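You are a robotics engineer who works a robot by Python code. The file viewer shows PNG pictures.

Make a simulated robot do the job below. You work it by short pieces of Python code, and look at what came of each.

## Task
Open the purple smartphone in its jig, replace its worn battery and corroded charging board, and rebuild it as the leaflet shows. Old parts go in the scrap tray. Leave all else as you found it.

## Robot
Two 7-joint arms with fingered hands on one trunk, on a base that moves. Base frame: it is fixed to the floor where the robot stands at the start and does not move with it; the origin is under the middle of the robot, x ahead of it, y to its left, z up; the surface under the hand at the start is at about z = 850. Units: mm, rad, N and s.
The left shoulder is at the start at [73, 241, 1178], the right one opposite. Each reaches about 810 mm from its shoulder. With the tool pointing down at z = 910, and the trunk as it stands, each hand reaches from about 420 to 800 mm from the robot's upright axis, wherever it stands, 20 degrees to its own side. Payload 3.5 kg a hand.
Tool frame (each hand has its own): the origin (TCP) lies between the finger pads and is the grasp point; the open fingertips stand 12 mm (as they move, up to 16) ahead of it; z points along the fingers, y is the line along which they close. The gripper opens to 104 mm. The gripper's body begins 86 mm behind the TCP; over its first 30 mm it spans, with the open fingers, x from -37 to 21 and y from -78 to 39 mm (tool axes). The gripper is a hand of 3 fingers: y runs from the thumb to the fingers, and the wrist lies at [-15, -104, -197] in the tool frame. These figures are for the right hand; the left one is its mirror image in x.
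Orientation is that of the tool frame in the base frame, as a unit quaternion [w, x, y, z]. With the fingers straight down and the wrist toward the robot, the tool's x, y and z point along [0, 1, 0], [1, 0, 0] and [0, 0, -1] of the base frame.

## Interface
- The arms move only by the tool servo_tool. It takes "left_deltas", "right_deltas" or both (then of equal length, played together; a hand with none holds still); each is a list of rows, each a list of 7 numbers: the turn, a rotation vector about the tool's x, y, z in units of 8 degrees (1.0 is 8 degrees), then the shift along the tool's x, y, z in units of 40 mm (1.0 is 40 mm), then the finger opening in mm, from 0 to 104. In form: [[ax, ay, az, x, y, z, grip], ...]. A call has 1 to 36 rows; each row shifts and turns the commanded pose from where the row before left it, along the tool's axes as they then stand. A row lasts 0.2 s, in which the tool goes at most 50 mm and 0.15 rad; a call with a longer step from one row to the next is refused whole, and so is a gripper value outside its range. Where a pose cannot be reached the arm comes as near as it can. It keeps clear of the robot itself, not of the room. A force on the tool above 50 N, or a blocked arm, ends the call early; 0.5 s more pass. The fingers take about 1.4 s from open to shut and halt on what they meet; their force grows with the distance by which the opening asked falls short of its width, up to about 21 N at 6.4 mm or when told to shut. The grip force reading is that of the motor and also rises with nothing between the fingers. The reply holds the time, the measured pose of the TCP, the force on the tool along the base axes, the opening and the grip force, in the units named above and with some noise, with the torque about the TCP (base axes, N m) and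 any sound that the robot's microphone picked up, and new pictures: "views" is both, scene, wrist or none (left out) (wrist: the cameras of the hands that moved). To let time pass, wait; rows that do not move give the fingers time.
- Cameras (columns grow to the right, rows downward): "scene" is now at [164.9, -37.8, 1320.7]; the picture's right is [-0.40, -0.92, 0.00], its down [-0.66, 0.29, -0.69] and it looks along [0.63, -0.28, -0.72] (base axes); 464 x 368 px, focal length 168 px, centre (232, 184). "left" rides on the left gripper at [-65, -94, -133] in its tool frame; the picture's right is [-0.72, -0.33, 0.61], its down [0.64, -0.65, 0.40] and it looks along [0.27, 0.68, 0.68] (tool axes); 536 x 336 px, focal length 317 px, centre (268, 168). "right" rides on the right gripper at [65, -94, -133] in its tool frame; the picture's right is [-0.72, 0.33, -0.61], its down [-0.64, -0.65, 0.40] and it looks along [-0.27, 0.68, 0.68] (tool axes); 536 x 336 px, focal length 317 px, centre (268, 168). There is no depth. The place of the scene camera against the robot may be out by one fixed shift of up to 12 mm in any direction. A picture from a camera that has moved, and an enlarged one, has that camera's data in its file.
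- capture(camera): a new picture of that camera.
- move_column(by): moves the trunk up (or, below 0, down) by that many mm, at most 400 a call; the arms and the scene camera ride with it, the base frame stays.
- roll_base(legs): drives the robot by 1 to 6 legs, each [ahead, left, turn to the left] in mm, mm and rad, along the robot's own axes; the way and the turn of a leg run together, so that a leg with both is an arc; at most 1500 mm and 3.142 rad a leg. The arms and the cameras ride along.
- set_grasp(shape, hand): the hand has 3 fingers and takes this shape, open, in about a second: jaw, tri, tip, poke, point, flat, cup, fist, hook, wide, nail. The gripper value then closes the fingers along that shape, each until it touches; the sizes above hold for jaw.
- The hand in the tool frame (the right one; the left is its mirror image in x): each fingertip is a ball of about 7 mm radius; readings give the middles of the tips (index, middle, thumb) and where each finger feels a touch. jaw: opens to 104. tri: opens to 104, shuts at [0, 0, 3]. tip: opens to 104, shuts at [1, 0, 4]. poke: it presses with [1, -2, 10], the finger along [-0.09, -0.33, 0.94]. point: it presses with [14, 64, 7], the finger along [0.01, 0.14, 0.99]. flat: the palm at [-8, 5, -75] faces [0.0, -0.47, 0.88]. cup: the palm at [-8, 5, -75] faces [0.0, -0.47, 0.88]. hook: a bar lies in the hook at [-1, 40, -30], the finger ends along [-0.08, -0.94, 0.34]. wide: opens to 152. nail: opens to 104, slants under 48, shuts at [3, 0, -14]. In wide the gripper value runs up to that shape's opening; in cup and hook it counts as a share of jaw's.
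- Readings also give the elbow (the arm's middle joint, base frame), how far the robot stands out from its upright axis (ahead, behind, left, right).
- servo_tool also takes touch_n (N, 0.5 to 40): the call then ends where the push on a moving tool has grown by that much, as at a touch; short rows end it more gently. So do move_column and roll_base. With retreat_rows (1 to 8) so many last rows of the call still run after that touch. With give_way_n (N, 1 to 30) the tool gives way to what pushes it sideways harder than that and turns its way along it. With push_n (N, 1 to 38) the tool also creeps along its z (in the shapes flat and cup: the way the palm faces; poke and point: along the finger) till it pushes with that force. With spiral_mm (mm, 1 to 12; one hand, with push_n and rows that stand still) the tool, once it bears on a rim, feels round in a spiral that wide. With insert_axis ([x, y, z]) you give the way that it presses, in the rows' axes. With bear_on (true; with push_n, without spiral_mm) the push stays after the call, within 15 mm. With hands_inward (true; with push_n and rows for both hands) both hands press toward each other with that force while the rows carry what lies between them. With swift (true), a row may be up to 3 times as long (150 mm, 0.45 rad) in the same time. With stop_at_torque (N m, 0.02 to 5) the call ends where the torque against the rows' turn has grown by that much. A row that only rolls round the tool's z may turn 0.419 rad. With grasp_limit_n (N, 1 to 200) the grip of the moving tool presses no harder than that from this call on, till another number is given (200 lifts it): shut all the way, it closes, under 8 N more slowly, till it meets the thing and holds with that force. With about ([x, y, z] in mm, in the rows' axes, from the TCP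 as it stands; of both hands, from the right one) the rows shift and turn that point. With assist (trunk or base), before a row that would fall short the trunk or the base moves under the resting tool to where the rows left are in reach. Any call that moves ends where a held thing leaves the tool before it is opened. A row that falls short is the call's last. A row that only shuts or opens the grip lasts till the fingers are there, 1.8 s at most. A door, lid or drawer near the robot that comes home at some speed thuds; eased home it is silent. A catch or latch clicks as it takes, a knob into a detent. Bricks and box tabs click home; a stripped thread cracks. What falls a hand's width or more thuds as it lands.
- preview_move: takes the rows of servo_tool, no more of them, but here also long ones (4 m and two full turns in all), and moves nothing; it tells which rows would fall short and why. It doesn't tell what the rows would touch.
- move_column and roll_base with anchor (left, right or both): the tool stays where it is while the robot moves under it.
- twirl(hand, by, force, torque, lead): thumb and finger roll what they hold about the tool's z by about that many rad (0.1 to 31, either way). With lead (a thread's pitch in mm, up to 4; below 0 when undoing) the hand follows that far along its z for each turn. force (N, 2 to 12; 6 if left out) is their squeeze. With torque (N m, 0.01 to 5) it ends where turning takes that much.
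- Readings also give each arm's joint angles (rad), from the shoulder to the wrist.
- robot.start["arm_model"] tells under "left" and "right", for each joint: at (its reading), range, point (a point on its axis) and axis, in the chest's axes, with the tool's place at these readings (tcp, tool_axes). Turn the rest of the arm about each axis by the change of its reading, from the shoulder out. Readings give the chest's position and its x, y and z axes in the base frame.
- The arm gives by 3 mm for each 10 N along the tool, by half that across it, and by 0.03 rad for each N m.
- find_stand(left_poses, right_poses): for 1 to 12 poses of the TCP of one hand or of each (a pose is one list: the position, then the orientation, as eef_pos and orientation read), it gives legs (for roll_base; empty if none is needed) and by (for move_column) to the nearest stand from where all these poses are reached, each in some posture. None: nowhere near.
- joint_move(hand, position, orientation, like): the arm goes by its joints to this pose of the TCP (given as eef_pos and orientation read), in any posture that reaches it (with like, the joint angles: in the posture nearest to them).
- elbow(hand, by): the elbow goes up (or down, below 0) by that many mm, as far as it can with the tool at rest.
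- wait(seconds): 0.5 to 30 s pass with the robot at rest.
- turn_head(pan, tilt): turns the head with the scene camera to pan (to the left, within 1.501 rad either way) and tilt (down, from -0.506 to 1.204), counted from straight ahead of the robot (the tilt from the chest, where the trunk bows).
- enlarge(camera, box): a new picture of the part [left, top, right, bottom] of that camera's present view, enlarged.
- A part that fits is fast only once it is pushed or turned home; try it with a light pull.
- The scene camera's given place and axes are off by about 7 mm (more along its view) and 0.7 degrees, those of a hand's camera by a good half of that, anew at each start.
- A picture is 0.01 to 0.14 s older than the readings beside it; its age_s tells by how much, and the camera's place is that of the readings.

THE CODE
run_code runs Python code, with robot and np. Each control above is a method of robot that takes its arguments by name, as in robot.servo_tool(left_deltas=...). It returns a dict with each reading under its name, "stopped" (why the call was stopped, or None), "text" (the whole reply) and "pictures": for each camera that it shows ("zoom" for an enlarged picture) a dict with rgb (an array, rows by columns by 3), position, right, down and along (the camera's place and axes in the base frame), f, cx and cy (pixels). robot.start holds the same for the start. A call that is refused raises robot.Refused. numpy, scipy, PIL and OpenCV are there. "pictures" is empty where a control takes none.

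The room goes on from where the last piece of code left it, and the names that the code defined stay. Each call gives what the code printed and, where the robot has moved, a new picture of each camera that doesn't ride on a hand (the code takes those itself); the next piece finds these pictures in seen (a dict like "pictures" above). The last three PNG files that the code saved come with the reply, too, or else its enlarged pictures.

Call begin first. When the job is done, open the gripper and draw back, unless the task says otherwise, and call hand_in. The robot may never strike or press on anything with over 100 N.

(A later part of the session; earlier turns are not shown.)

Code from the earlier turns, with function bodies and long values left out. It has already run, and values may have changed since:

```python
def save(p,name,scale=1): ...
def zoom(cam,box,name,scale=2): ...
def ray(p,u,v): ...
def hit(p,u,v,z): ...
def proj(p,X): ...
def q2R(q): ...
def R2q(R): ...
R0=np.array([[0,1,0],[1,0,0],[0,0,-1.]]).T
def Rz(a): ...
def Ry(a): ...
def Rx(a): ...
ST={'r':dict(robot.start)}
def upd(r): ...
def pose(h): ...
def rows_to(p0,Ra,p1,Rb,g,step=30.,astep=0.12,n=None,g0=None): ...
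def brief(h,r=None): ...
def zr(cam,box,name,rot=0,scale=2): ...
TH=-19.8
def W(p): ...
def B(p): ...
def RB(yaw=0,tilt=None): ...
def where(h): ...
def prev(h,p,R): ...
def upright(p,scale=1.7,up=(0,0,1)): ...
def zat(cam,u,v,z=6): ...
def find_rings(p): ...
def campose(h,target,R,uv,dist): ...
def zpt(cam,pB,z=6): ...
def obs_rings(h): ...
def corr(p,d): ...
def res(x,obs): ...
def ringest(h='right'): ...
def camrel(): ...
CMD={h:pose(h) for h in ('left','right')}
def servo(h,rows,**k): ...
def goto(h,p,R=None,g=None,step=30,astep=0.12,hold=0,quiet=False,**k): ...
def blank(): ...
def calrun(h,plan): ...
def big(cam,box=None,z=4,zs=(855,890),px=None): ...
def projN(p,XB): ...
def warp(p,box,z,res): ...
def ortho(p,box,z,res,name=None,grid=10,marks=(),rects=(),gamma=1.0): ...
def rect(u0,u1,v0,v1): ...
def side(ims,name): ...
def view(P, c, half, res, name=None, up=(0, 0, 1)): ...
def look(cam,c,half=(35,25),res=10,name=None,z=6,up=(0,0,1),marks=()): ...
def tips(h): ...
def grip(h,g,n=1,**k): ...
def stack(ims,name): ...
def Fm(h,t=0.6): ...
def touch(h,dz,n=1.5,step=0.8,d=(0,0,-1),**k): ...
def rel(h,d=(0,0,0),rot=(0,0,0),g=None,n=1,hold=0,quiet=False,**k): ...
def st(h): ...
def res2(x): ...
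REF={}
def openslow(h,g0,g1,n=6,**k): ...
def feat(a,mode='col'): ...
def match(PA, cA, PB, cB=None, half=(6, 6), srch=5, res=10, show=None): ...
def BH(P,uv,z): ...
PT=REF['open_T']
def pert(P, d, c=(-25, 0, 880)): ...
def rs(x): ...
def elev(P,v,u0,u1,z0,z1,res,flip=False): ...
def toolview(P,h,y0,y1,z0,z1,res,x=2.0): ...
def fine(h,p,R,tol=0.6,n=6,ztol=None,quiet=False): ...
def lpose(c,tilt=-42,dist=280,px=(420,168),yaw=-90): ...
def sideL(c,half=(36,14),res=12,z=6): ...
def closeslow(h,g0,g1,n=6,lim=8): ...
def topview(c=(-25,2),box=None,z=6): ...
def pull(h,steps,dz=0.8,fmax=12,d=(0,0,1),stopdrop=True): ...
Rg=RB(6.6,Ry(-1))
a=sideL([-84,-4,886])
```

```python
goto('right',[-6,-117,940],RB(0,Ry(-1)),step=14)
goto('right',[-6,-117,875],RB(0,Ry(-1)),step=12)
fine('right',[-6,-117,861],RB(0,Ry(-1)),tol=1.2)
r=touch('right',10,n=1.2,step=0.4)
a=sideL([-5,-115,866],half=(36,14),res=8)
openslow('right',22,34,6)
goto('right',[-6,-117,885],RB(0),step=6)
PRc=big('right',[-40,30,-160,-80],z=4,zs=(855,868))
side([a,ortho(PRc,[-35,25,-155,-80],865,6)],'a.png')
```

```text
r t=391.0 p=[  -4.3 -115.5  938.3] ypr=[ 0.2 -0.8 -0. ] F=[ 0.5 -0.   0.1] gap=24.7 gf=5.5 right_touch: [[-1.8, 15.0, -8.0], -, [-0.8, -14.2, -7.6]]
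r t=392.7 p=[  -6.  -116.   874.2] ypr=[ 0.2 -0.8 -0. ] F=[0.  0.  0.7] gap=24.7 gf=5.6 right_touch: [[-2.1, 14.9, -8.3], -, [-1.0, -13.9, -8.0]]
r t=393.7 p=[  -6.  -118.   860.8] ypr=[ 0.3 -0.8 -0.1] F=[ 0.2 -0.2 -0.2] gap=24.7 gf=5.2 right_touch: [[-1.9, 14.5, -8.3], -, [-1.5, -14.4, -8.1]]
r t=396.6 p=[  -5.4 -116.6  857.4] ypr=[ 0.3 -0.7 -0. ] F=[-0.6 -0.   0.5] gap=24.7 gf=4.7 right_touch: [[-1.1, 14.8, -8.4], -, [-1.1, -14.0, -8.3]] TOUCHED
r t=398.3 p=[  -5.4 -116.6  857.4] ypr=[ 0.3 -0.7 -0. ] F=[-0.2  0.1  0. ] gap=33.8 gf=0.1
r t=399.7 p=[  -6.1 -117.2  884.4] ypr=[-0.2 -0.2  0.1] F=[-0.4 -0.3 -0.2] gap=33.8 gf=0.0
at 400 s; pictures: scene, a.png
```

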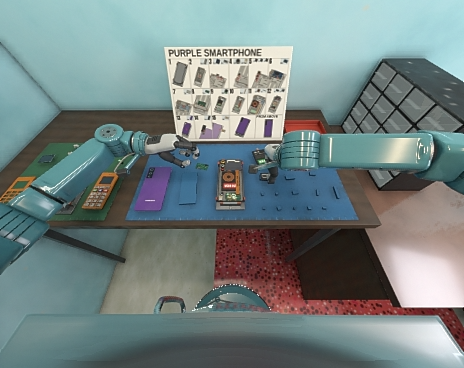

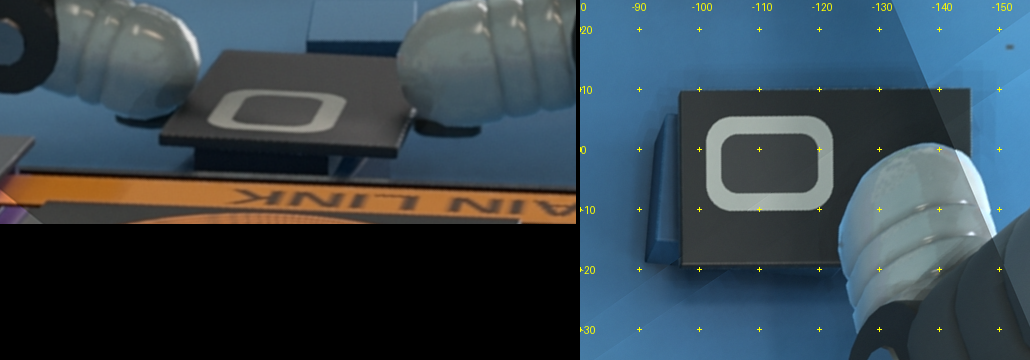

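```python
PARK={'spk':dict(c=(-4.5,-121),hand=(-5.4,-116.6,857.4))}
goto('right',[-6,-117,915],RB(0),g=47)
pL,RL=lpose([32,0,882],tilt=-45); print(pL)
goto('left',pL+[0,10,0],RL); goto('left',pL,RL)
goto('right',[32,-8,915],RB(0),g=47)
fine('right',[32,-8,882],RB(0),tol=0.8); print(ST['r']['right_fingertips'])
PLc=big('left',[-10,70,-40,45],z=6,zs=(872,900)); PRc=big('right',[-20,70,-40,45],z=4,zs=(872,885))
REF['top']=dict(L=PLc,R=PRc,Lpose=(pL.copy(),RL.copy()),hand=where('right'))
stack([view(PLc,[32,-8,885],(42,18),11),ortho(PRc,[-10,65,-44,48],882.35,7)],'a.png')
print(match(PT,[48.28,9,882.35],PRc,half=(6,6)))
```

```text
r t=400.5 p=[  -6.9 -116.4  915.9] ypr=[-0.2 -0.2  0.1] F=[ 0.2 -0.7  0.8] gap=47.3 gf=0.0
[116.04 106.94 935.1 ]
l t=401.9 p=[101.  114.7 935.8] ypr=[-89.9 -45.1  -0.1] F=[ 0.1 -0.3  0.2] gap=19.5 gf=0.0 left hand out of reach, approached as far as the arm can: row 4 (row 4: the arm is stretched; short by 15.0 mm and 0.0 rad)
l t=402.4 p=[102.3 115.6 936. ] ypr=[-90.  -45.1  -0.1] F=[-0.4 -0.9 -0.4] gap=19.5 gf=0.0 left hand out of reach, approached as far as the arm can: row 1 (row 1: the arm is stretched; short by 16.0 mm and 0.0 rad)
r t=403.7 p=[ 30.7  -8.5 914.4] ypr=[-0.2 -0.1 -0.1] F=[-0.2  0.2  0.9] gap=47.5 gf=0.2
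r t=408.1 p=[ 32.1  -8.1 882.3] ypr=[-0.2 -0.2  0.1] F=[ 0.1 -0.  -0.1] gap=47.5 gf=0.0
[[0.7, 30.6, -13.9], [-7.4, -3.5, -46.8], [0.7, -30.8, -15.3]]
(array([ 48.42,  11.35, 882.35]), 0.9927455186843872)
at 408 s; pictures: scene, a.png
```

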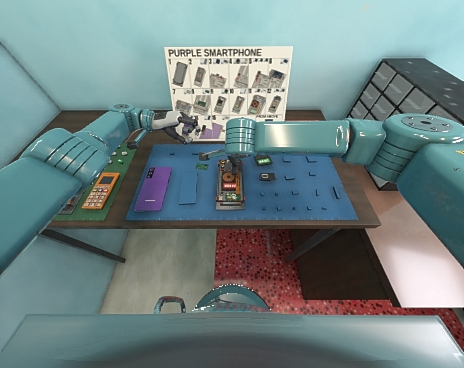

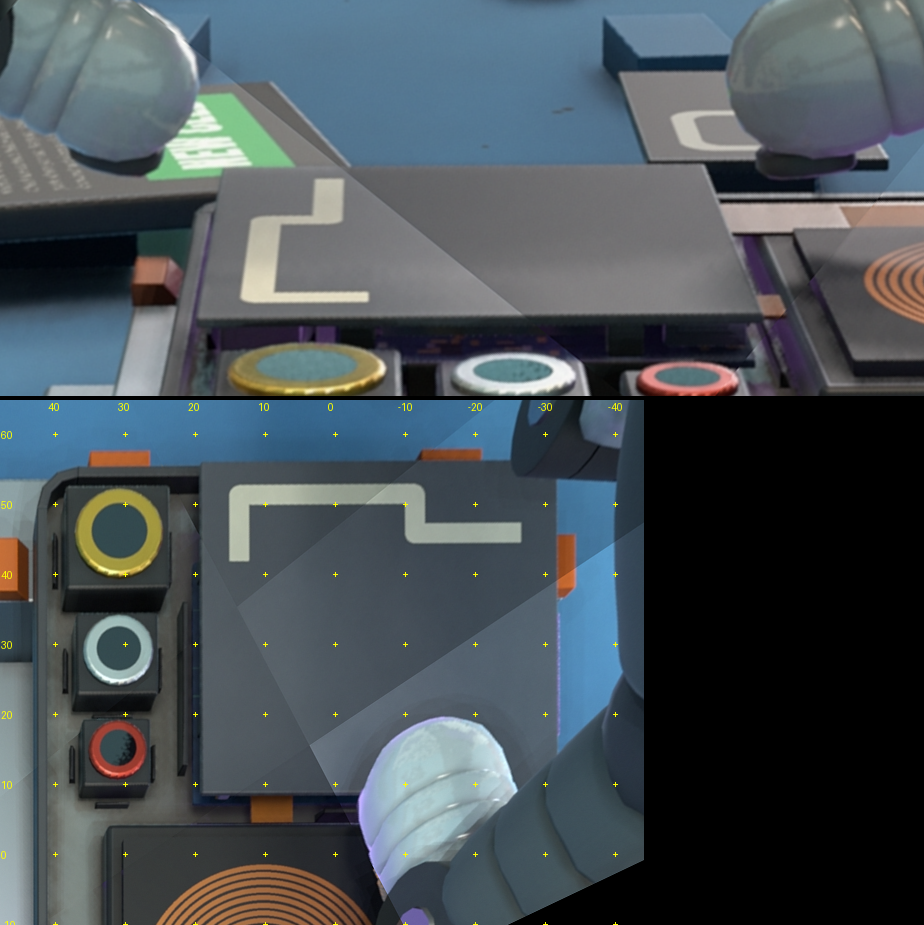

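```python
fine('right',[31.4,-5.5,879],RB(0),tol=0.5)
a=sideL([32,-6,884],half=(42,12),res=11)
r=touch('right',7,n=1.3,step=0.4); print(Fm('right'),where('right')[0],ST['r'].get('right_touch'))
stack([a,sideL([32,-6,884],half=(42,12),res=11)],'a.png')
```

```text
r t=409.9 p=[ 31.4  -5.8 878.5] ypr=[-0.2 -0.2  0.1] F=[-0.2 -0.3 -0.1] gap=47.5 gf=0.0
r t=413.2 p=[ 30.5  -6.1 875.6] ypr=[-0.2 -0.2  0.1] F=[ 0.3 -0.1  1.4] gap=47.5 gf=0.0 right_touch: [-, -, [-2.4, -29.2, -6.2]] TOUCHED
[-0.   -0.02  0.27] [ 30.51  -6.23 875.6 ] [None, None, [-2.3, -29.3, -6.0]]
at 414 s; pictures: scene, a.png
```

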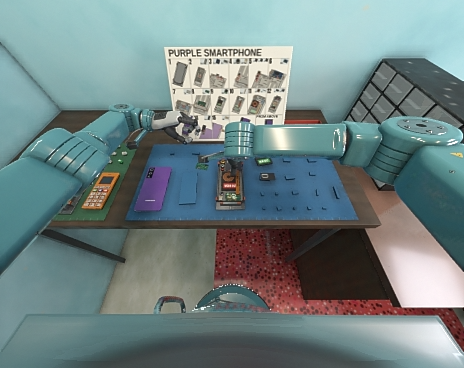

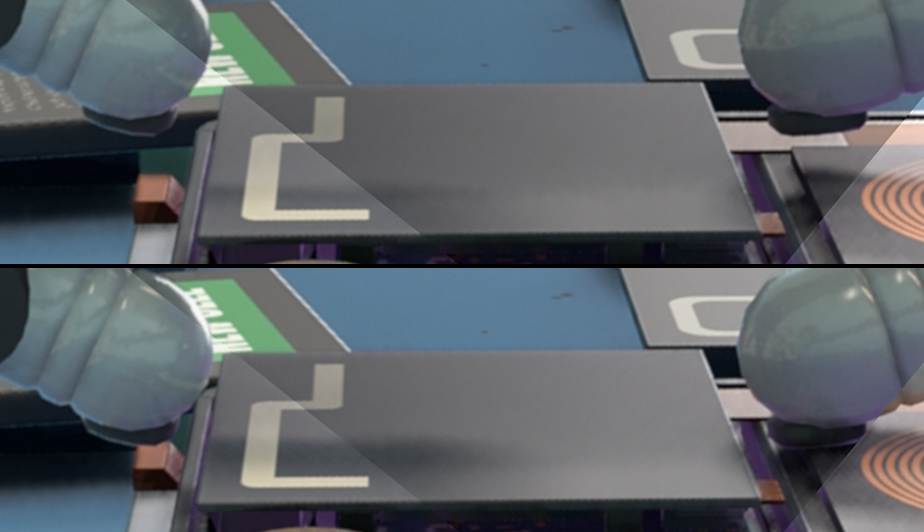

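```python
for i in range(4):
    r=rel('right',(0,0,-0.5),hold=2)
    if r['right_mean force'][2]>2.0: break
a=sideL([32,-6,883],half=(42,9),res=11)
closeslow('right',44,35,5,lim=10)
stack([a,sideL([32,-6,883],half=(42,9),res=11)],'a.png')
```

```text
r t=414.4 p=[ 30.4  -6.2 875.5] ypr=[-0.2 -0.2  0.1] F=[-0.3 -0.3  1.3] gap=47.1 gf=0.1 right_touch: [-, -, [-1.9, -28.9, -6.1]]
r t=415.1 p=[ 30.6  -5.8 875.4] ypr=[ 0.2 -0.3 -0. ] F=[0.4 0.9 2.3] gap=47.5 gf=0.1 right_touch: [-, -, [-3.4, -28.6, -6.5]]
r t=417.1 p=[ 28.1  -5.6 874.1] ypr=[ 0.1 -0.3 -0. ] F=[-0.9 -0.1  1.9] gap=28.0 gf=8.9 right_touch: [-, -, [1.2, -13.2, -9.7]] heard: pop stopped in row 7 (right hand): the held thing left the tool; the commanded pose is now the measured one
   tips [[3.2, 17.9, -16.2], [-8.1, -3.2, -58.6], [1.9, -19.1, -15.8]]
at 418 s; pictures: scene, a.png
```

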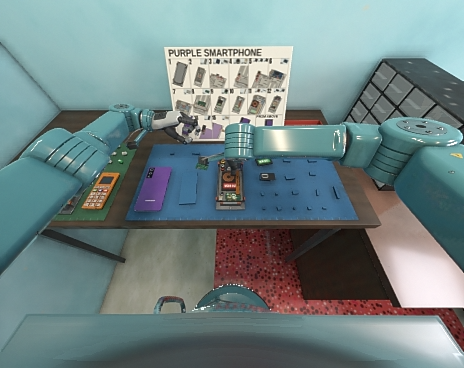

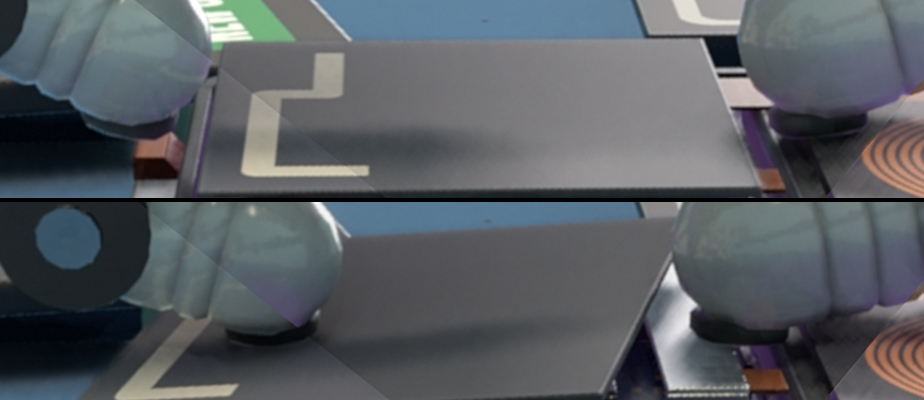

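```python
upd(robot.wait(seconds=0.6)); st('right'); print(ST['r']['right_fingertips'])
a=sideL([38,-6,884],half=(50,24),res=9)
PRc=big('right',[-20,90,-45,45],z=4,zs=(865,900))
b=view(PRc,[38,-5,882],(50,40),7)
c=look('scene',[38,-5,882],(60,45),5)
a.save('a.png'); side([b,c],'b.png')
```

```text
r t=418.1 p=[ 28.4  -4.3 873.4] ypr=[ 0.2 -0.3 -0.1] F=[-0.3 -0.3  1.7] gap=36.4 gf=0.0 right_touch: [[4.9, 22.1, -5.9], -, [-1.0, -26.5, -7.3]]
[[1.1, 26.0, -14.1], [-9.1, -4.4, -46.8], [1.1, -25.7, -15.3]]
at 418 s; pictures: scene, a.png, b.png
```

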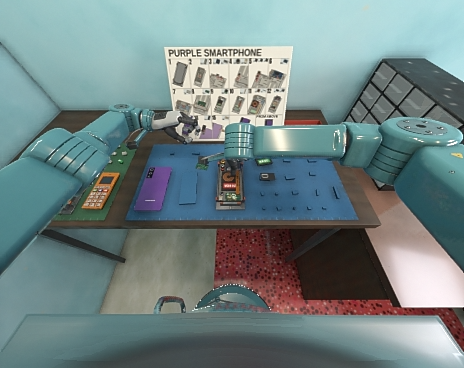

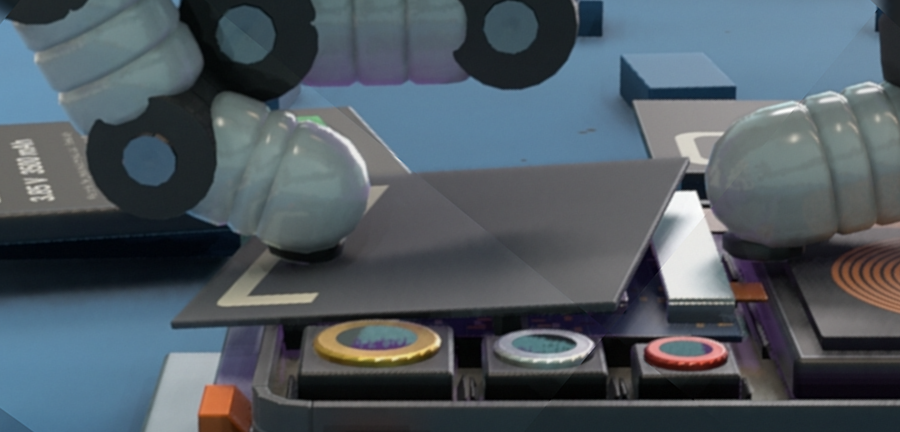

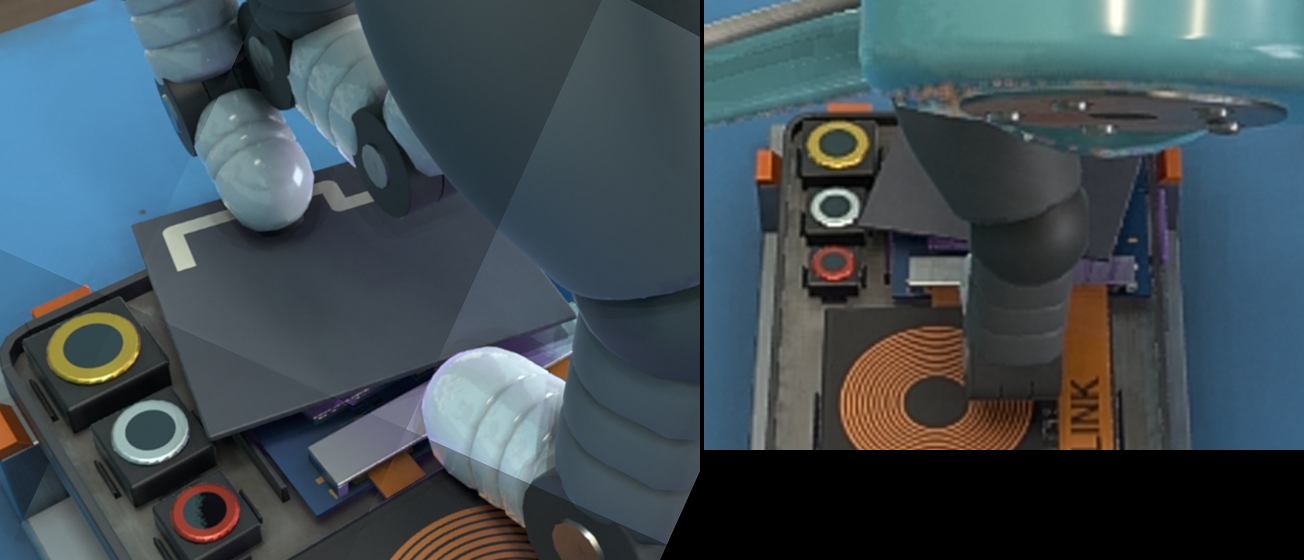

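```python
CMD['right']=pose('right')
rel('right',(0,0,8),n=10,g=36); rel('right',(0,0,30),n=3)
a=sideL([40,-6,882],half=(45,14),res=10)
goto('left',pL+[-40,70,20],RL)
P=topview((30,-5),[-10,85,-50,48])
stack([a,ortho(P,[-5,80,-46,48],882.3,8)],'a.png')
```

```text
r t=420.4 p=[ 30.3  -4.2 881.4] ypr=[ 0.2 -0.3 -0. ] F=[0.1 0.1 0.1] gap=36.1 gf=0.0
r t=421.4 p=[ 29.   -5.7 911.4] ypr=[ 0.2 -0.3 -0.1] F=[0.  0.2 0.6] gap=36.1 gf=0.1
l t=422.5 p=[ 74.4 176.5 955. ] ypr=[-89.9 -45.1  -0.1] F=[-0.6 -0.2  0.2] gap=19.5 gf=0.1
at 425 s; pictures: scene, a.png
```

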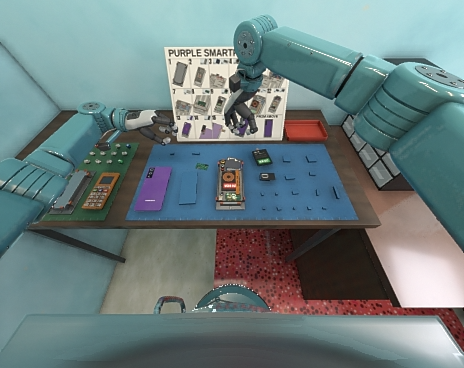

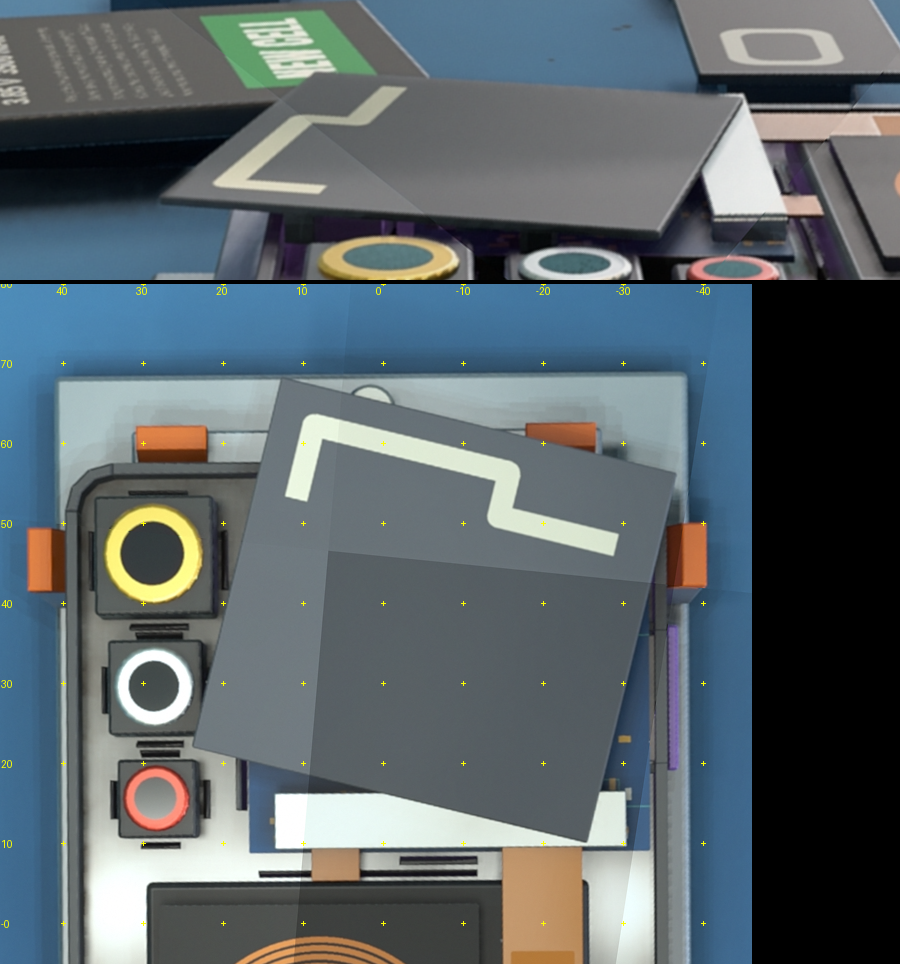

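```python
def tri(obs):
    A=np.zeros((3,3)); b=np.zeros(3)
    for P,uv in obs:
        o,d=ray(P,*uv); M=np.eye(3)-np.outer(d,d); A+=M; b+=M@o
    X=np.linalg.solve(A,b); return B(X)
def zfrom(cam,px,Ptop,uv,z0):
    return tri([(cam,px),(Ptop,projN(Ptop,[uv[0],uv[1],z0]))])
vc=a.info['cam']
for px,uv in (((163,200),(68.1,12.7)),((660,231),(22.1,23.8)),((745,95),(10.3,-25.5)),((315,73),(56.2,-36.6)),((388,257),(46.3,28.8)),((576,264),(29.7,28.6)),((714,217),(16.2,13.5)),((786,217),(9.4,13.5)),((215,185),(63.7,9.8))):
    print(uv,zfrom(vc,px,P,uv,882.3))
REF['noSpk_T2']=P
```

```text
(68.1, 12.7) [ 67.54  12.73 881.37]
(22.1, 23.8) [ 21.45  23.92 881.77]
(10.3, -25.5) [  9.58 -25.46 881.78]
(56.2, -36.6) [ 55.78 -36.7  881.36]
(46.3, 28.8) [ 45.83  28.99 880.9 ]
(29.7, 28.6) [ 29.19  28.92 880.24]
(16.2, 13.5) [ 15.7   13.73 880.02]
(9.4, 13.5) [  8.9   13.74 880.03]
(63.7, 9.8) [ 62.93   9.79 882.  ]
at 425 s; pictures: none, as the robot has not moved
```

```python
Rg=RB(-13.5,Ry(-0.3))
goto('right',[38.8,-2.9,930],Rg,g=46)
pL=np.array([98,112,936.]); goto('left',pL,RL)
goto('right',[38.8,-2.9,890],Rg,g=46,step=10)
fine('right',[38.6,-2.9,878.5],Rg,tol=0.5); print(ST['r']['right_fingertips'])
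PRc=big('right',[0,75,-40,45],z=4,zs=(872,890))
print(match(PT,[46.14,28.41,881.38],PRc,half=(6.5,6.5)))
stack([sideL([39,-6,884],half=(42,12),res=11),view(PRc,[39,-5,882],(45,30),9)],'a.png')
```

```text
r t=427.5 p=[ 39.3  -2.8 930.8] ypr=[-13.5  -0.4   0.2] F=[-0.1  0.1 -0.8] gap=43.9 gf=0.1
l t=428.5 p=[ 98.6 111.3 934.4] ypr=[-90.  -45.2  -0.1] F=[-0.4  0.3  0.4] gap=19.5 gf=0.1
r t=429.9 p=[ 39.9  -3.8 890.3] ypr=[-13.2  -0.4   0.2] F=[-0.1  0.4 -0.3] gap=43.9 gf=0.0
r t=436.3 p=[ 38.5  -2.5 880.7] ypr=[-13.2  -0.4   0.2] F=[ 0.2  0.1 -0.3] gap=43.9 gf=0.2
[[0.6, 29.5, -12.7], [-9.1, -4.4, -46.8], [1.5, -29.8, -14.0]]
(array([ 46.53,  31.38, 881.38]), 0.8944921493530273)
at 436 s; pictures: scene, a.png
```

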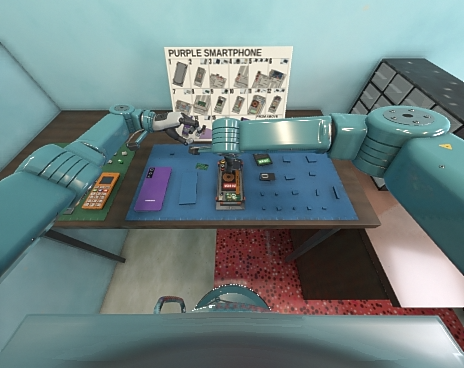

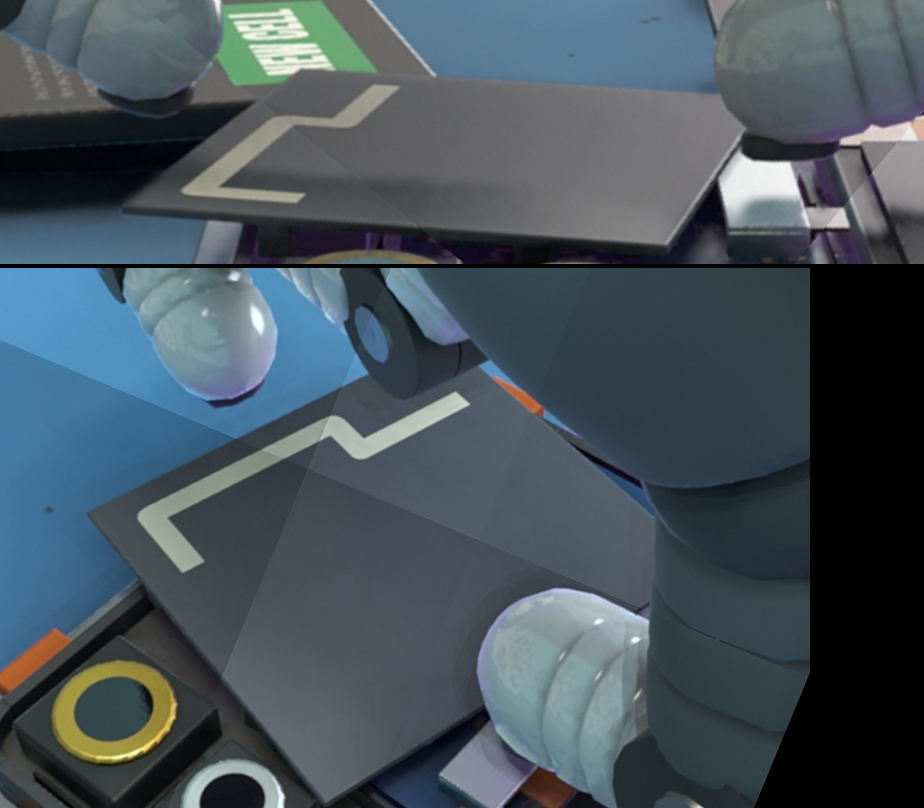

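```python
Rg=RB(-13.5,Ry(-0.9))
grip('right',51,2); grip('right',46,3); print(ST['r']['right_finger_gap'],ST['r']['right_fingertips'])
CMD['right']=pose('right')
goto('right',[38.8,-2.6,878.5],Rg,step=1,hold=2)
r=touch('right',7,n=1.2,step=0.4); print(Fm('right'),where('right')[0],ST['r'].get('right_touch'),ST['r']['right_fingertips'])
a=sideL([39,-6,884],half=(42,12),res=11)
PRc=big('right',[0,75,-40,45],z=4,zs=(872,890))
stack([a,view(PRc,[39,-5,882],(45,30),9)],'a.png')
```

```text
45.8 [[1.4, 30.1, -14.4], [-9.1, -4.4, -46.8], [1.4, -30.6, -14.3]]
r t=439.8 p=[ 38.3  -3.  876.8] ypr=[-13.7  -0.2   0.1] F=[ 0.2 -0.1 -0.2] gap=46.1 gf=0.1
r t=441.9 p=[ 39.1  -2.3 875. ] ypr=[-13.7  -0.2   0.1] F=[-0.2 -0.2  0.4] gap=46.1 gf=0.0 right_touch: [-, -, [-2.9, -26.5, -6.6]] TOUCHED
[0.05 0.17 0.38] [ 39.09  -2.29 875.  ] [None, None, [-2.9, -25.2, -6.0]] [[1.4, 30.1, -14.4], [-9.1, -4.4, -46.8], [1.4, -30.6, -14.3]]
at 443 s; pictures: scene, a.png
```

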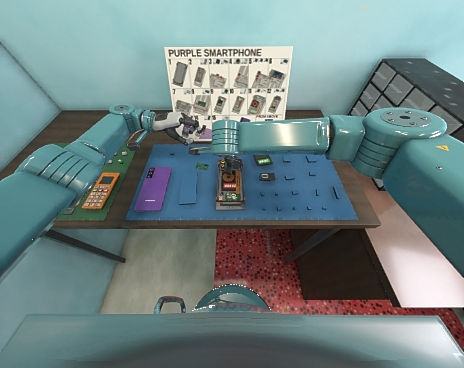

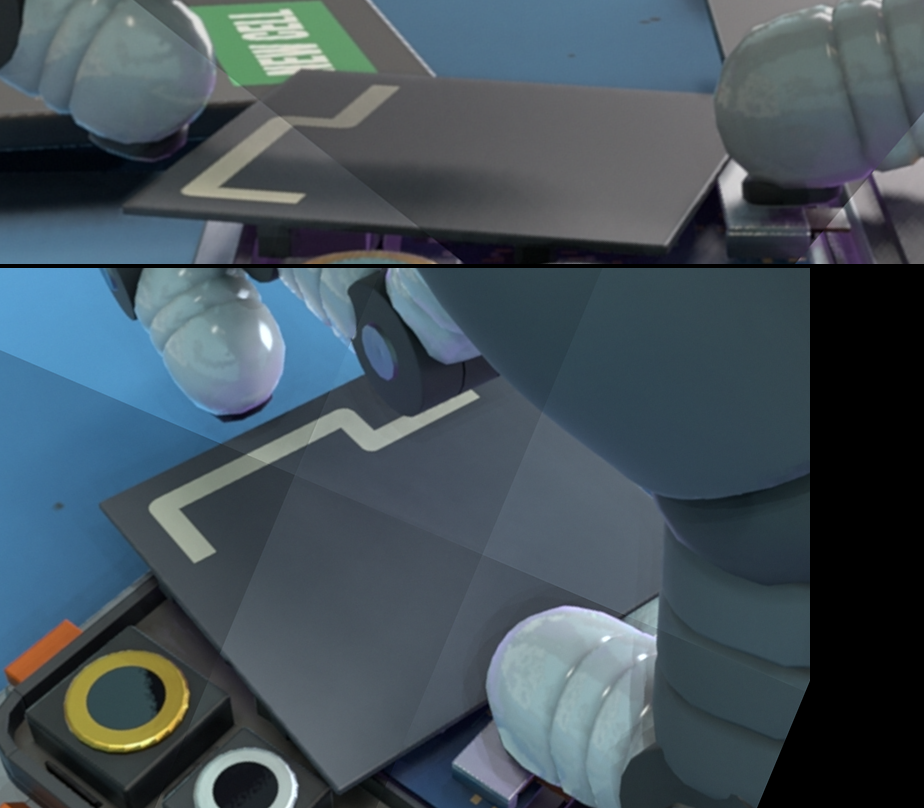

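```python
r=grip('right',37,5,grasp_limit_n=3); st('right'); print(r['right_fingertips'])
a=sideL([39,-6,884],half=(42,12),res=11); a.save('a.png')
```

```text
r t=444.3 p=[ 37.   -2.1 874.6] ypr=[-13.6  -0.3   0.1] F=[-1.5 -0.   0.3] gap=37.7 gf=0.1 right_touch: [-, -, [3.1, -21.8, -8.9]]
[[2.5, 26.0, -14.1], [-9.1, -4.4, -46.8], [0.5, -27.6, -14.7]]
at 444 s; pictures: scene, a.png
```

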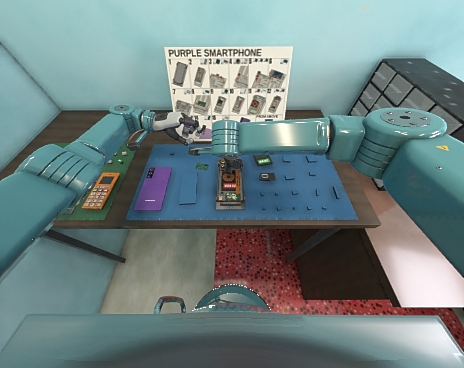

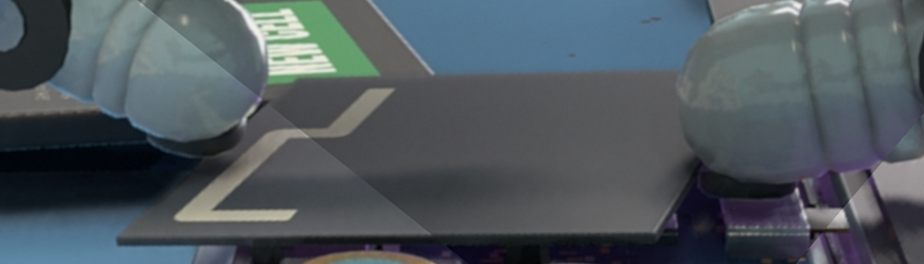

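```python
rel('right',(0,0,2),n=2,quiet=True)
r=grip('right',47,4); st('right'); print(r['right_fingertips'])
CMD['right']=pose('right')
rel('right',(0,0,4),n=3,hold=2)
a=sideL([39,-6,884],half=(42,12),res=11)
PRc=big('right',[0,75,-40,45],z=4,zs=(872,890))
q,sc=match(PT,[46.14,28.41,881.38],PRc,half=(6.5,6.5)); print(q,sc)
PRr=pert(PRc,np.r_[np.array([46.14,28.41,881.38])-q,0,0,0])
stack([a,ortho(PRr,[5,75,-44,44],882.1,8)],'a.png')
```

```text
r t=446.2 p=[ 38.5  -2.  876.8] ypr=[-13.6  -0.3   0.2] F=[-0.6 -0.2 -0.1] gap=47.9 gf=0.1
[[0.6, 30.5, -14.1], [-9.1, -4.4, -46.8], [0.0, -30.6, -14.0]]
r t=447.3 p=[ 38.7  -2.9 879.5] ypr=[-13.6  -0.3   0.2] F=[0.1 0.1 0.2] gap=47.9 gf=0.1
[ 45.85  29.48 881.38] 0.8971460461616516
at 447 s; pictures: scene, a.png
```

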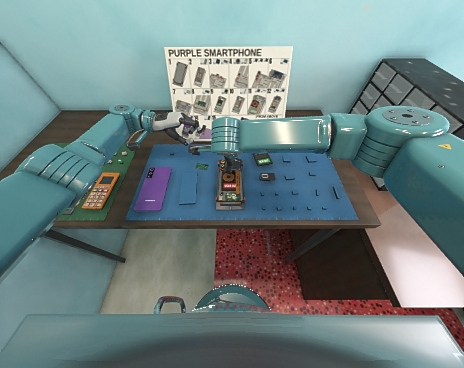

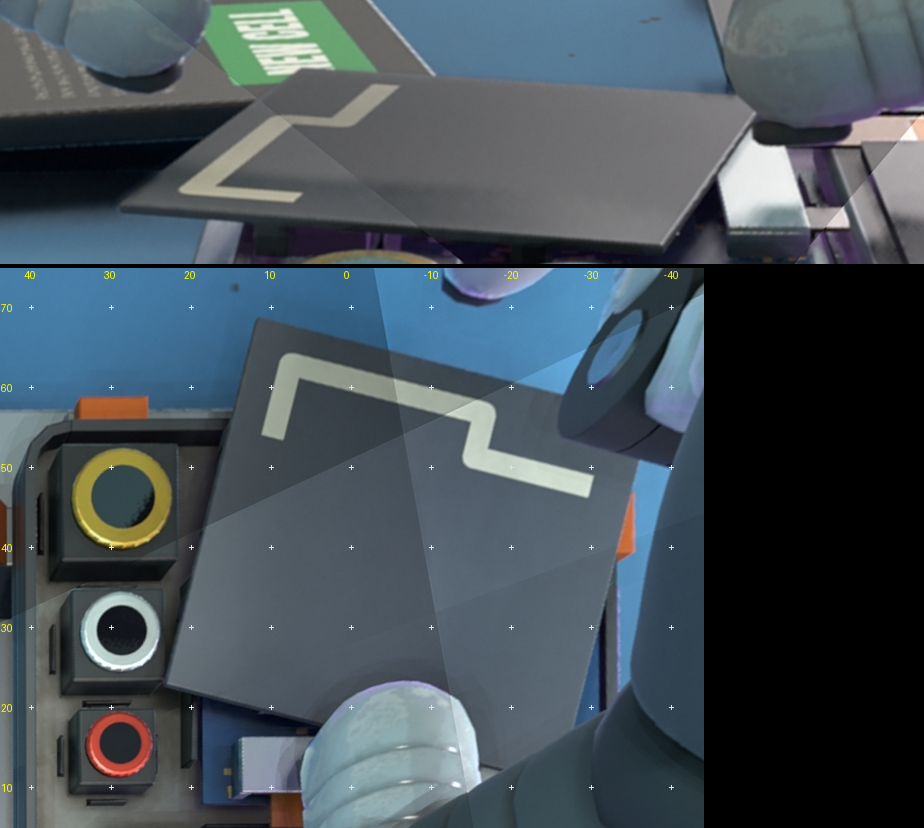

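```python
def RP(yaw,pitch=0,roll=0): return Rz(TH+yaw)@Ry(pitch)@Rx(roll)@R0
Rg=RP(-13.5,1.9)
goto('right',[38.3,-3.2,884],Rg,step=3,hold=1)
fine('right',[38.2,-3.2,878.5],Rg,tol=0.6,n=4)
r=touch('right',7,n=1.2,step=0.4); print(Fm('right'),where('right')[0],ST['r'].get('right_touch'),ST['r']['right_fingertips'])
a=sideL([39,-6,884],half=(42,12),res=11)
PRc=big('right',[0,75,-40,45],z=4,zs=(872,890))
stack([a,view(PRc,[39,-5,882],(45,30),9)],'a.png')
```

```text
r t=448.0 p=[ 39.1  -4.7 883.2] ypr=[-13.7   1.4  -0.2] F=[0.2 0.3 0.3] gap=47.9 gf=0.1
r t=452.5 p=[ 36.1  -4.4 878.6] ypr=[-13.7   1.4  -0.3] F=[-0.3 -0.  -0.1] gap=47.9 gf=0.0
r t=456.1 p=[ 37.2  -3.6 874.2] ypr=[-13.7   1.4  -0.3] F=[-1.1 -0.6  0.4] gap=47.3 gf=0.0 right_touch: [-, -, [-2.6, -26.1, -5.7]] TOUCHED
[-0.38 -0.24  0.56] [ 37.26  -3.7  874.3 ] [None, None, [-2.3, -25.9, -6.2]] [[0.6, 30.5, -14.1], [-9.1, -4.4, -46.8], [0.5, -30.6, -14.2]]
at 457 s; pictures: scene, a.png
```

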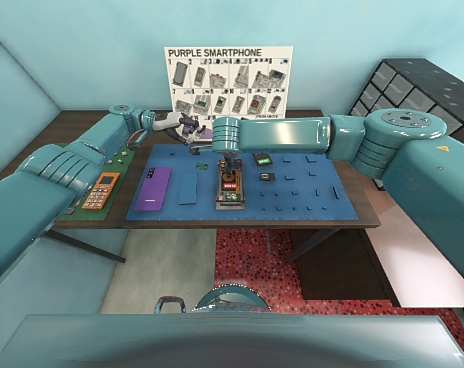

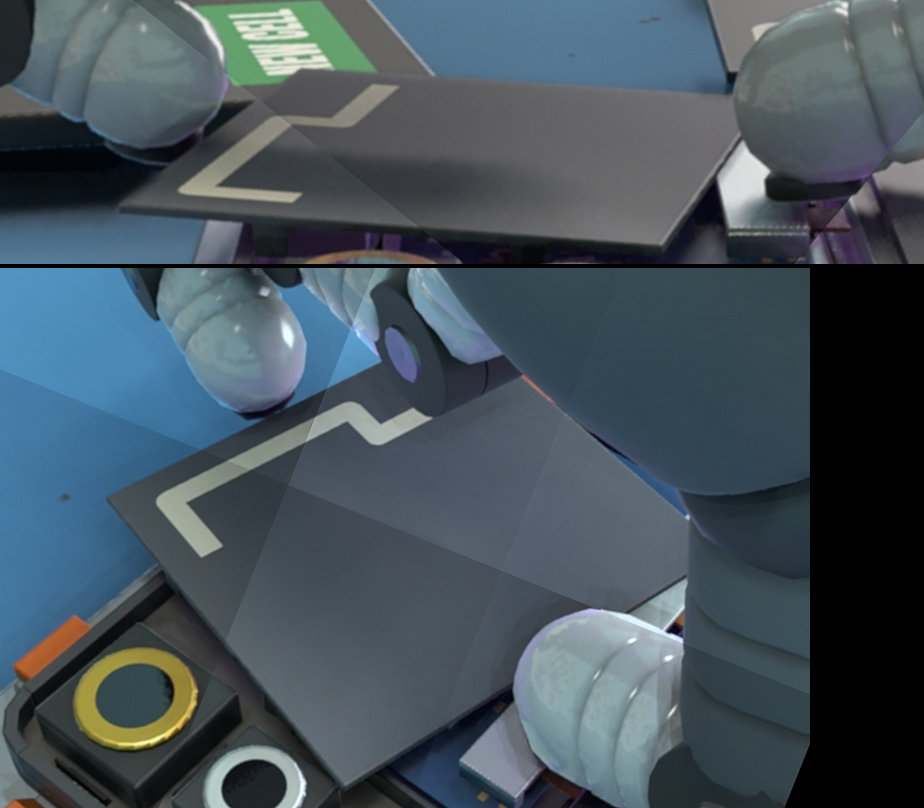

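```python
r=grip('right',37,5,grasp_limit_n=3); st('right'); print(r['right_fingertips'])
a=sideL([39,-6,884],half=(42,12),res=11); a.save('a.png')
```

```text
r t=458.1 p=[ 37.3  -3.7 874.1] ypr=[-13.7   1.4  -0.2] F=[0.2 0.1 0.3] gap=42.7 gf=3.2 right_touch: [[-3.1, 25.0, -7.9], -, [-2.6, -22.1, -8.0]]
[[0.4, 28.9, -13.6], [-8.7, -4.4, -52.9], [1.0, -27.2, -14.8]]
at 458 s; pictures: scene, a.png
```

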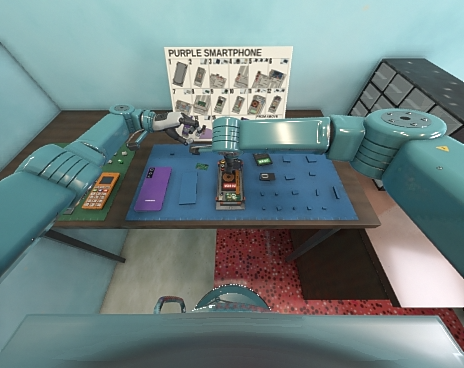

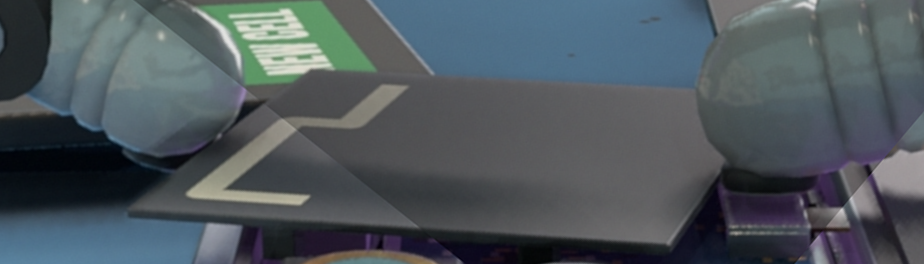

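```python
r=rel('right',(0,0,5),n=3,hold=2); a=sideL([39,-6,887],half=(42,12),res=11)
if not r['stopped']: r=rel('right',(0,0,12),n=3,hold=2)
stack([a,sideL([39,-6,896],half=(42,14),res=11)],'a.png')
```

```text
r t=459.1 p=[ 36.4  -3.4 878.7] ypr=[-13.7   1.4  -0.2] F=[ 0.1 -0.3  0.1] gap=42.7 gf=2.9 right_touch: [[-4.4, 25.6, -7.9], -, [-1.5, -21.6, -8.2]]
r t=460.2 p=[ 37.   -3.6 891.3] ypr=[-13.7   1.4  -0.2] F=[ 0.1 -0.4 -0.3] gap=42.7 gf=2.7 right_touch: [[-4.2, 24.1, -8.0], -, [-1.8, -22.6, -8.7]]
at 460 s; pictures: scene, a.png
```

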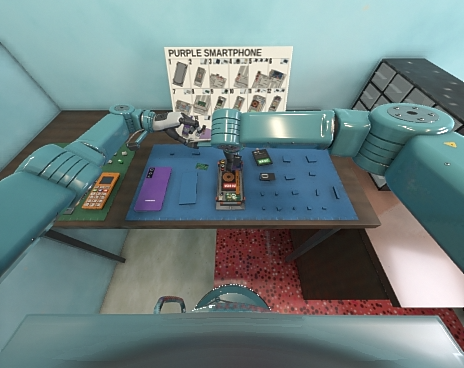

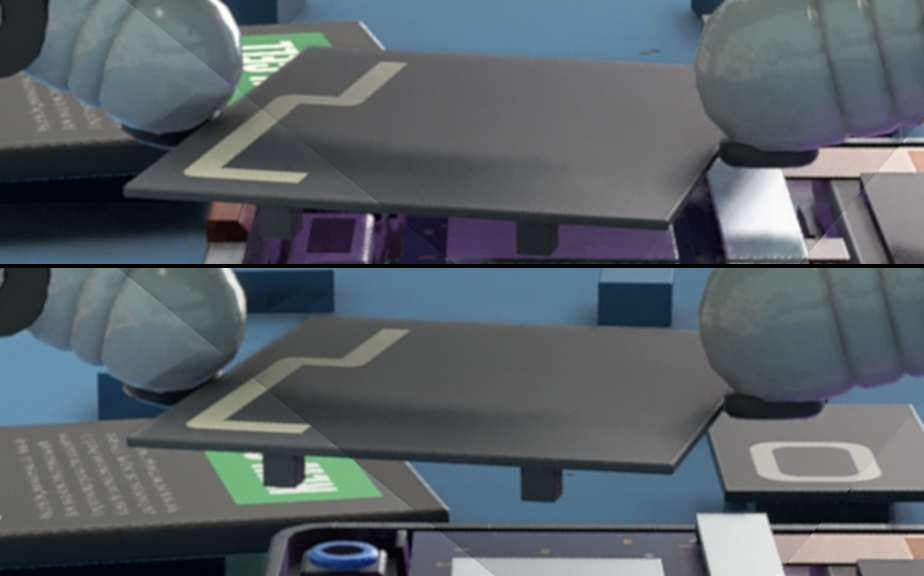

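```python
goto('right',[37,-4,920],RP(-10,0.5),step=8)
Rg=RP(0,-0.3)
goto('right',[82,-291,920],Rg,step=16)
goto('right',[82,-291,866],Rg,step=9,hold=2)
PRc=big('right',[45,120,-330,-255],z=4,zs=(855,880))
pL2,RL2=lpose([82,-291,860],tilt=-38,dist=470); print(pL2); prev('left',pL2,RL2)
ortho(PRc,[45,120,-330,-255],873.5,7,'a.png')
```

```text
r t=461.4 p=[ 37.3  -4.8 919.3] ypr=[-9.9  0.5  0.1] F=[-0.2 -0.1 -0.5] gap=42.7 gf=3.0 right_touch: [[-3.2, 24.3, -7.6], -, [-2.5, -22.0, -8.1]]
r t=465.6 p=[  82.4 -289.3  919. ] ypr=[ 0.2 -0.2  0.1] F=[-0.3  0.4  0.2] gap=42.7 gf=3.1 right_touch: [[-3.9, 24.5, -7.8], -, [-2.1, -21.8, -8.9]]
r t=467.3 p=[  82.1 -291.3  867.1] ypr=[ 0.2 -0.2  0.1] F=[0.1 0.2 0.1] gap=42.7 gf=2.9 right_touch: [[-4.1, 25.1, -8.5], -, [-2.1, -22.6, -8.6]]
[ 178.97  -17.87 1002.18]
left hand would fall short: row 1, 2, 3, 4 (row 1: the arm is stretched; short by 11.0 mm and 0.0 rad; the last pose is in reach with the trunk moved by -150.0 mm; with assist the robot looks for a place from which the rows are in reach)
left fingertips at the last pose, as now bent (base frame): [[810.0, -296.0, 1023.0], [834.0, -265.0, 1037.0], [821.0, -269.0, 1003.0]]
at 467 s; pictures: scene, a.png
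```

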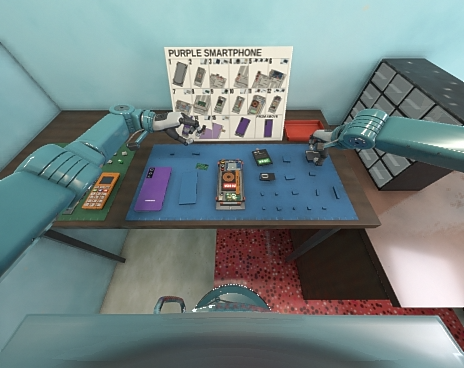

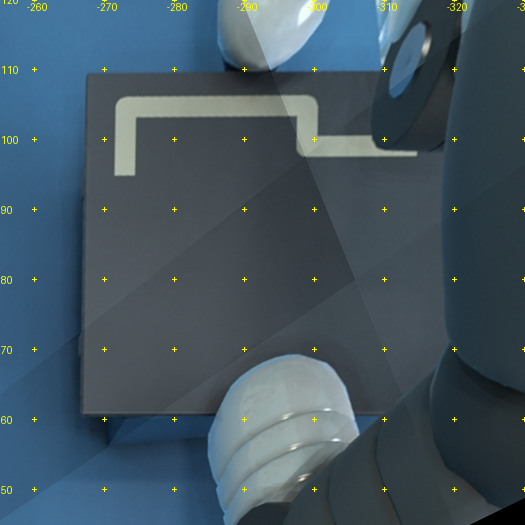

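```python
goto('right',[82,-291,857],Rg,step=3,hold=1)
r=touch('right',8,n=1.1,step=0.35); print(Fm('right'),where('right')[0],ST['r'].get('right_touch'))
a=sideL([83,-291,862],half=(42,16),res=7)
a.save('a.png')
```

```text
r t=468.4 p=[  83.8 -290.3  857.2] ypr=[ 0.1 -0.2  0.1] F=[0.3 0.2 0.1] gap=42.7 gf=3.2 right_touch: [[-3.9, 24.4, -8.4], -, [-2.1, -22.4, -8.8]]
r t=472.6 p=[  82.6 -291.9  851.8] ypr=[ 0.1 -0.2  0.1] F=[-0.1  0.1  0.7] gap=43.0 gf=2.6 right_touch: [[-3.0, 26.0, -8.8], -, [-1.8, -23.0, -8.1]] TOUCHED
[-0.3  -0.   -0.14] [  82.59 -291.99  851.9 ] [[-3.4, 24.7, -8.6], None, [-2.7, -23.4, -8.4]]
at 473 s; pictures: scene, a.png
```

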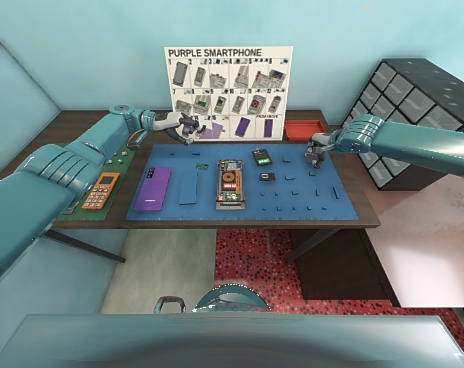

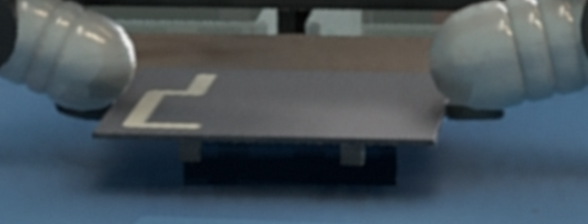

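```python
PARK['top']=dict(hand=where('right'))
r=grip('right',52,5); st('right')
goto('right',[82.6,-292,880],Rg,step=5)
PRc=big('right',[45,120,-330,-255],z=4,zs=(855,880)); a=ortho(PRc,[50,115,-325,-260],860.6,5)
goto('right',[70,-280,940],RB(10),g=20)
goto('left',[60,180,960],RL)
P=topview(); REF['noTop_T']=P
q,sc=match(PT,[46.14,28.41,881.38],P,half=(6.5,6.5)); q2,sc2=match(PT,[-78.05,27.05,878.53],P,half=(5,5)); print(q,sc,q2,sc2)
side([ortho(P,[-112,62,-42,46],880,7),a],'a.png')
```

```text
r t=474.9 p=[  82.6 -291.9  851.9] ypr=[ 0.1 -0.2  0.1] F=[0.2 0.1 0. ] gap=51.6 gf=0.1
r t=476.5 p=[  82.3 -292.6  881.3] ypr=[ 0.3 -0.3 -0.4] F=[-0.3 -1.2 -0.1] gap=51.6 gf=0.1
r t=477.6 p=[  70.1 -277.8  941.4] ypr=[10.1 -0.2  0. ] F=[0.2 0.4 0.4] gap=24.3 gf=1.8
l t=478.8 p=[ 59.9 180.1 959.3] ypr=[-89.9 -45.1  -0.1] F=[ 0.4 -0.1  0.1] gap=19.5 gf=0.1
[ 45.41  30.22 881.38] 0.994189441204071 [-78.14  28.79 878.53] 0.9903237819671631
at 481 s; pictures: scene, a.png
```

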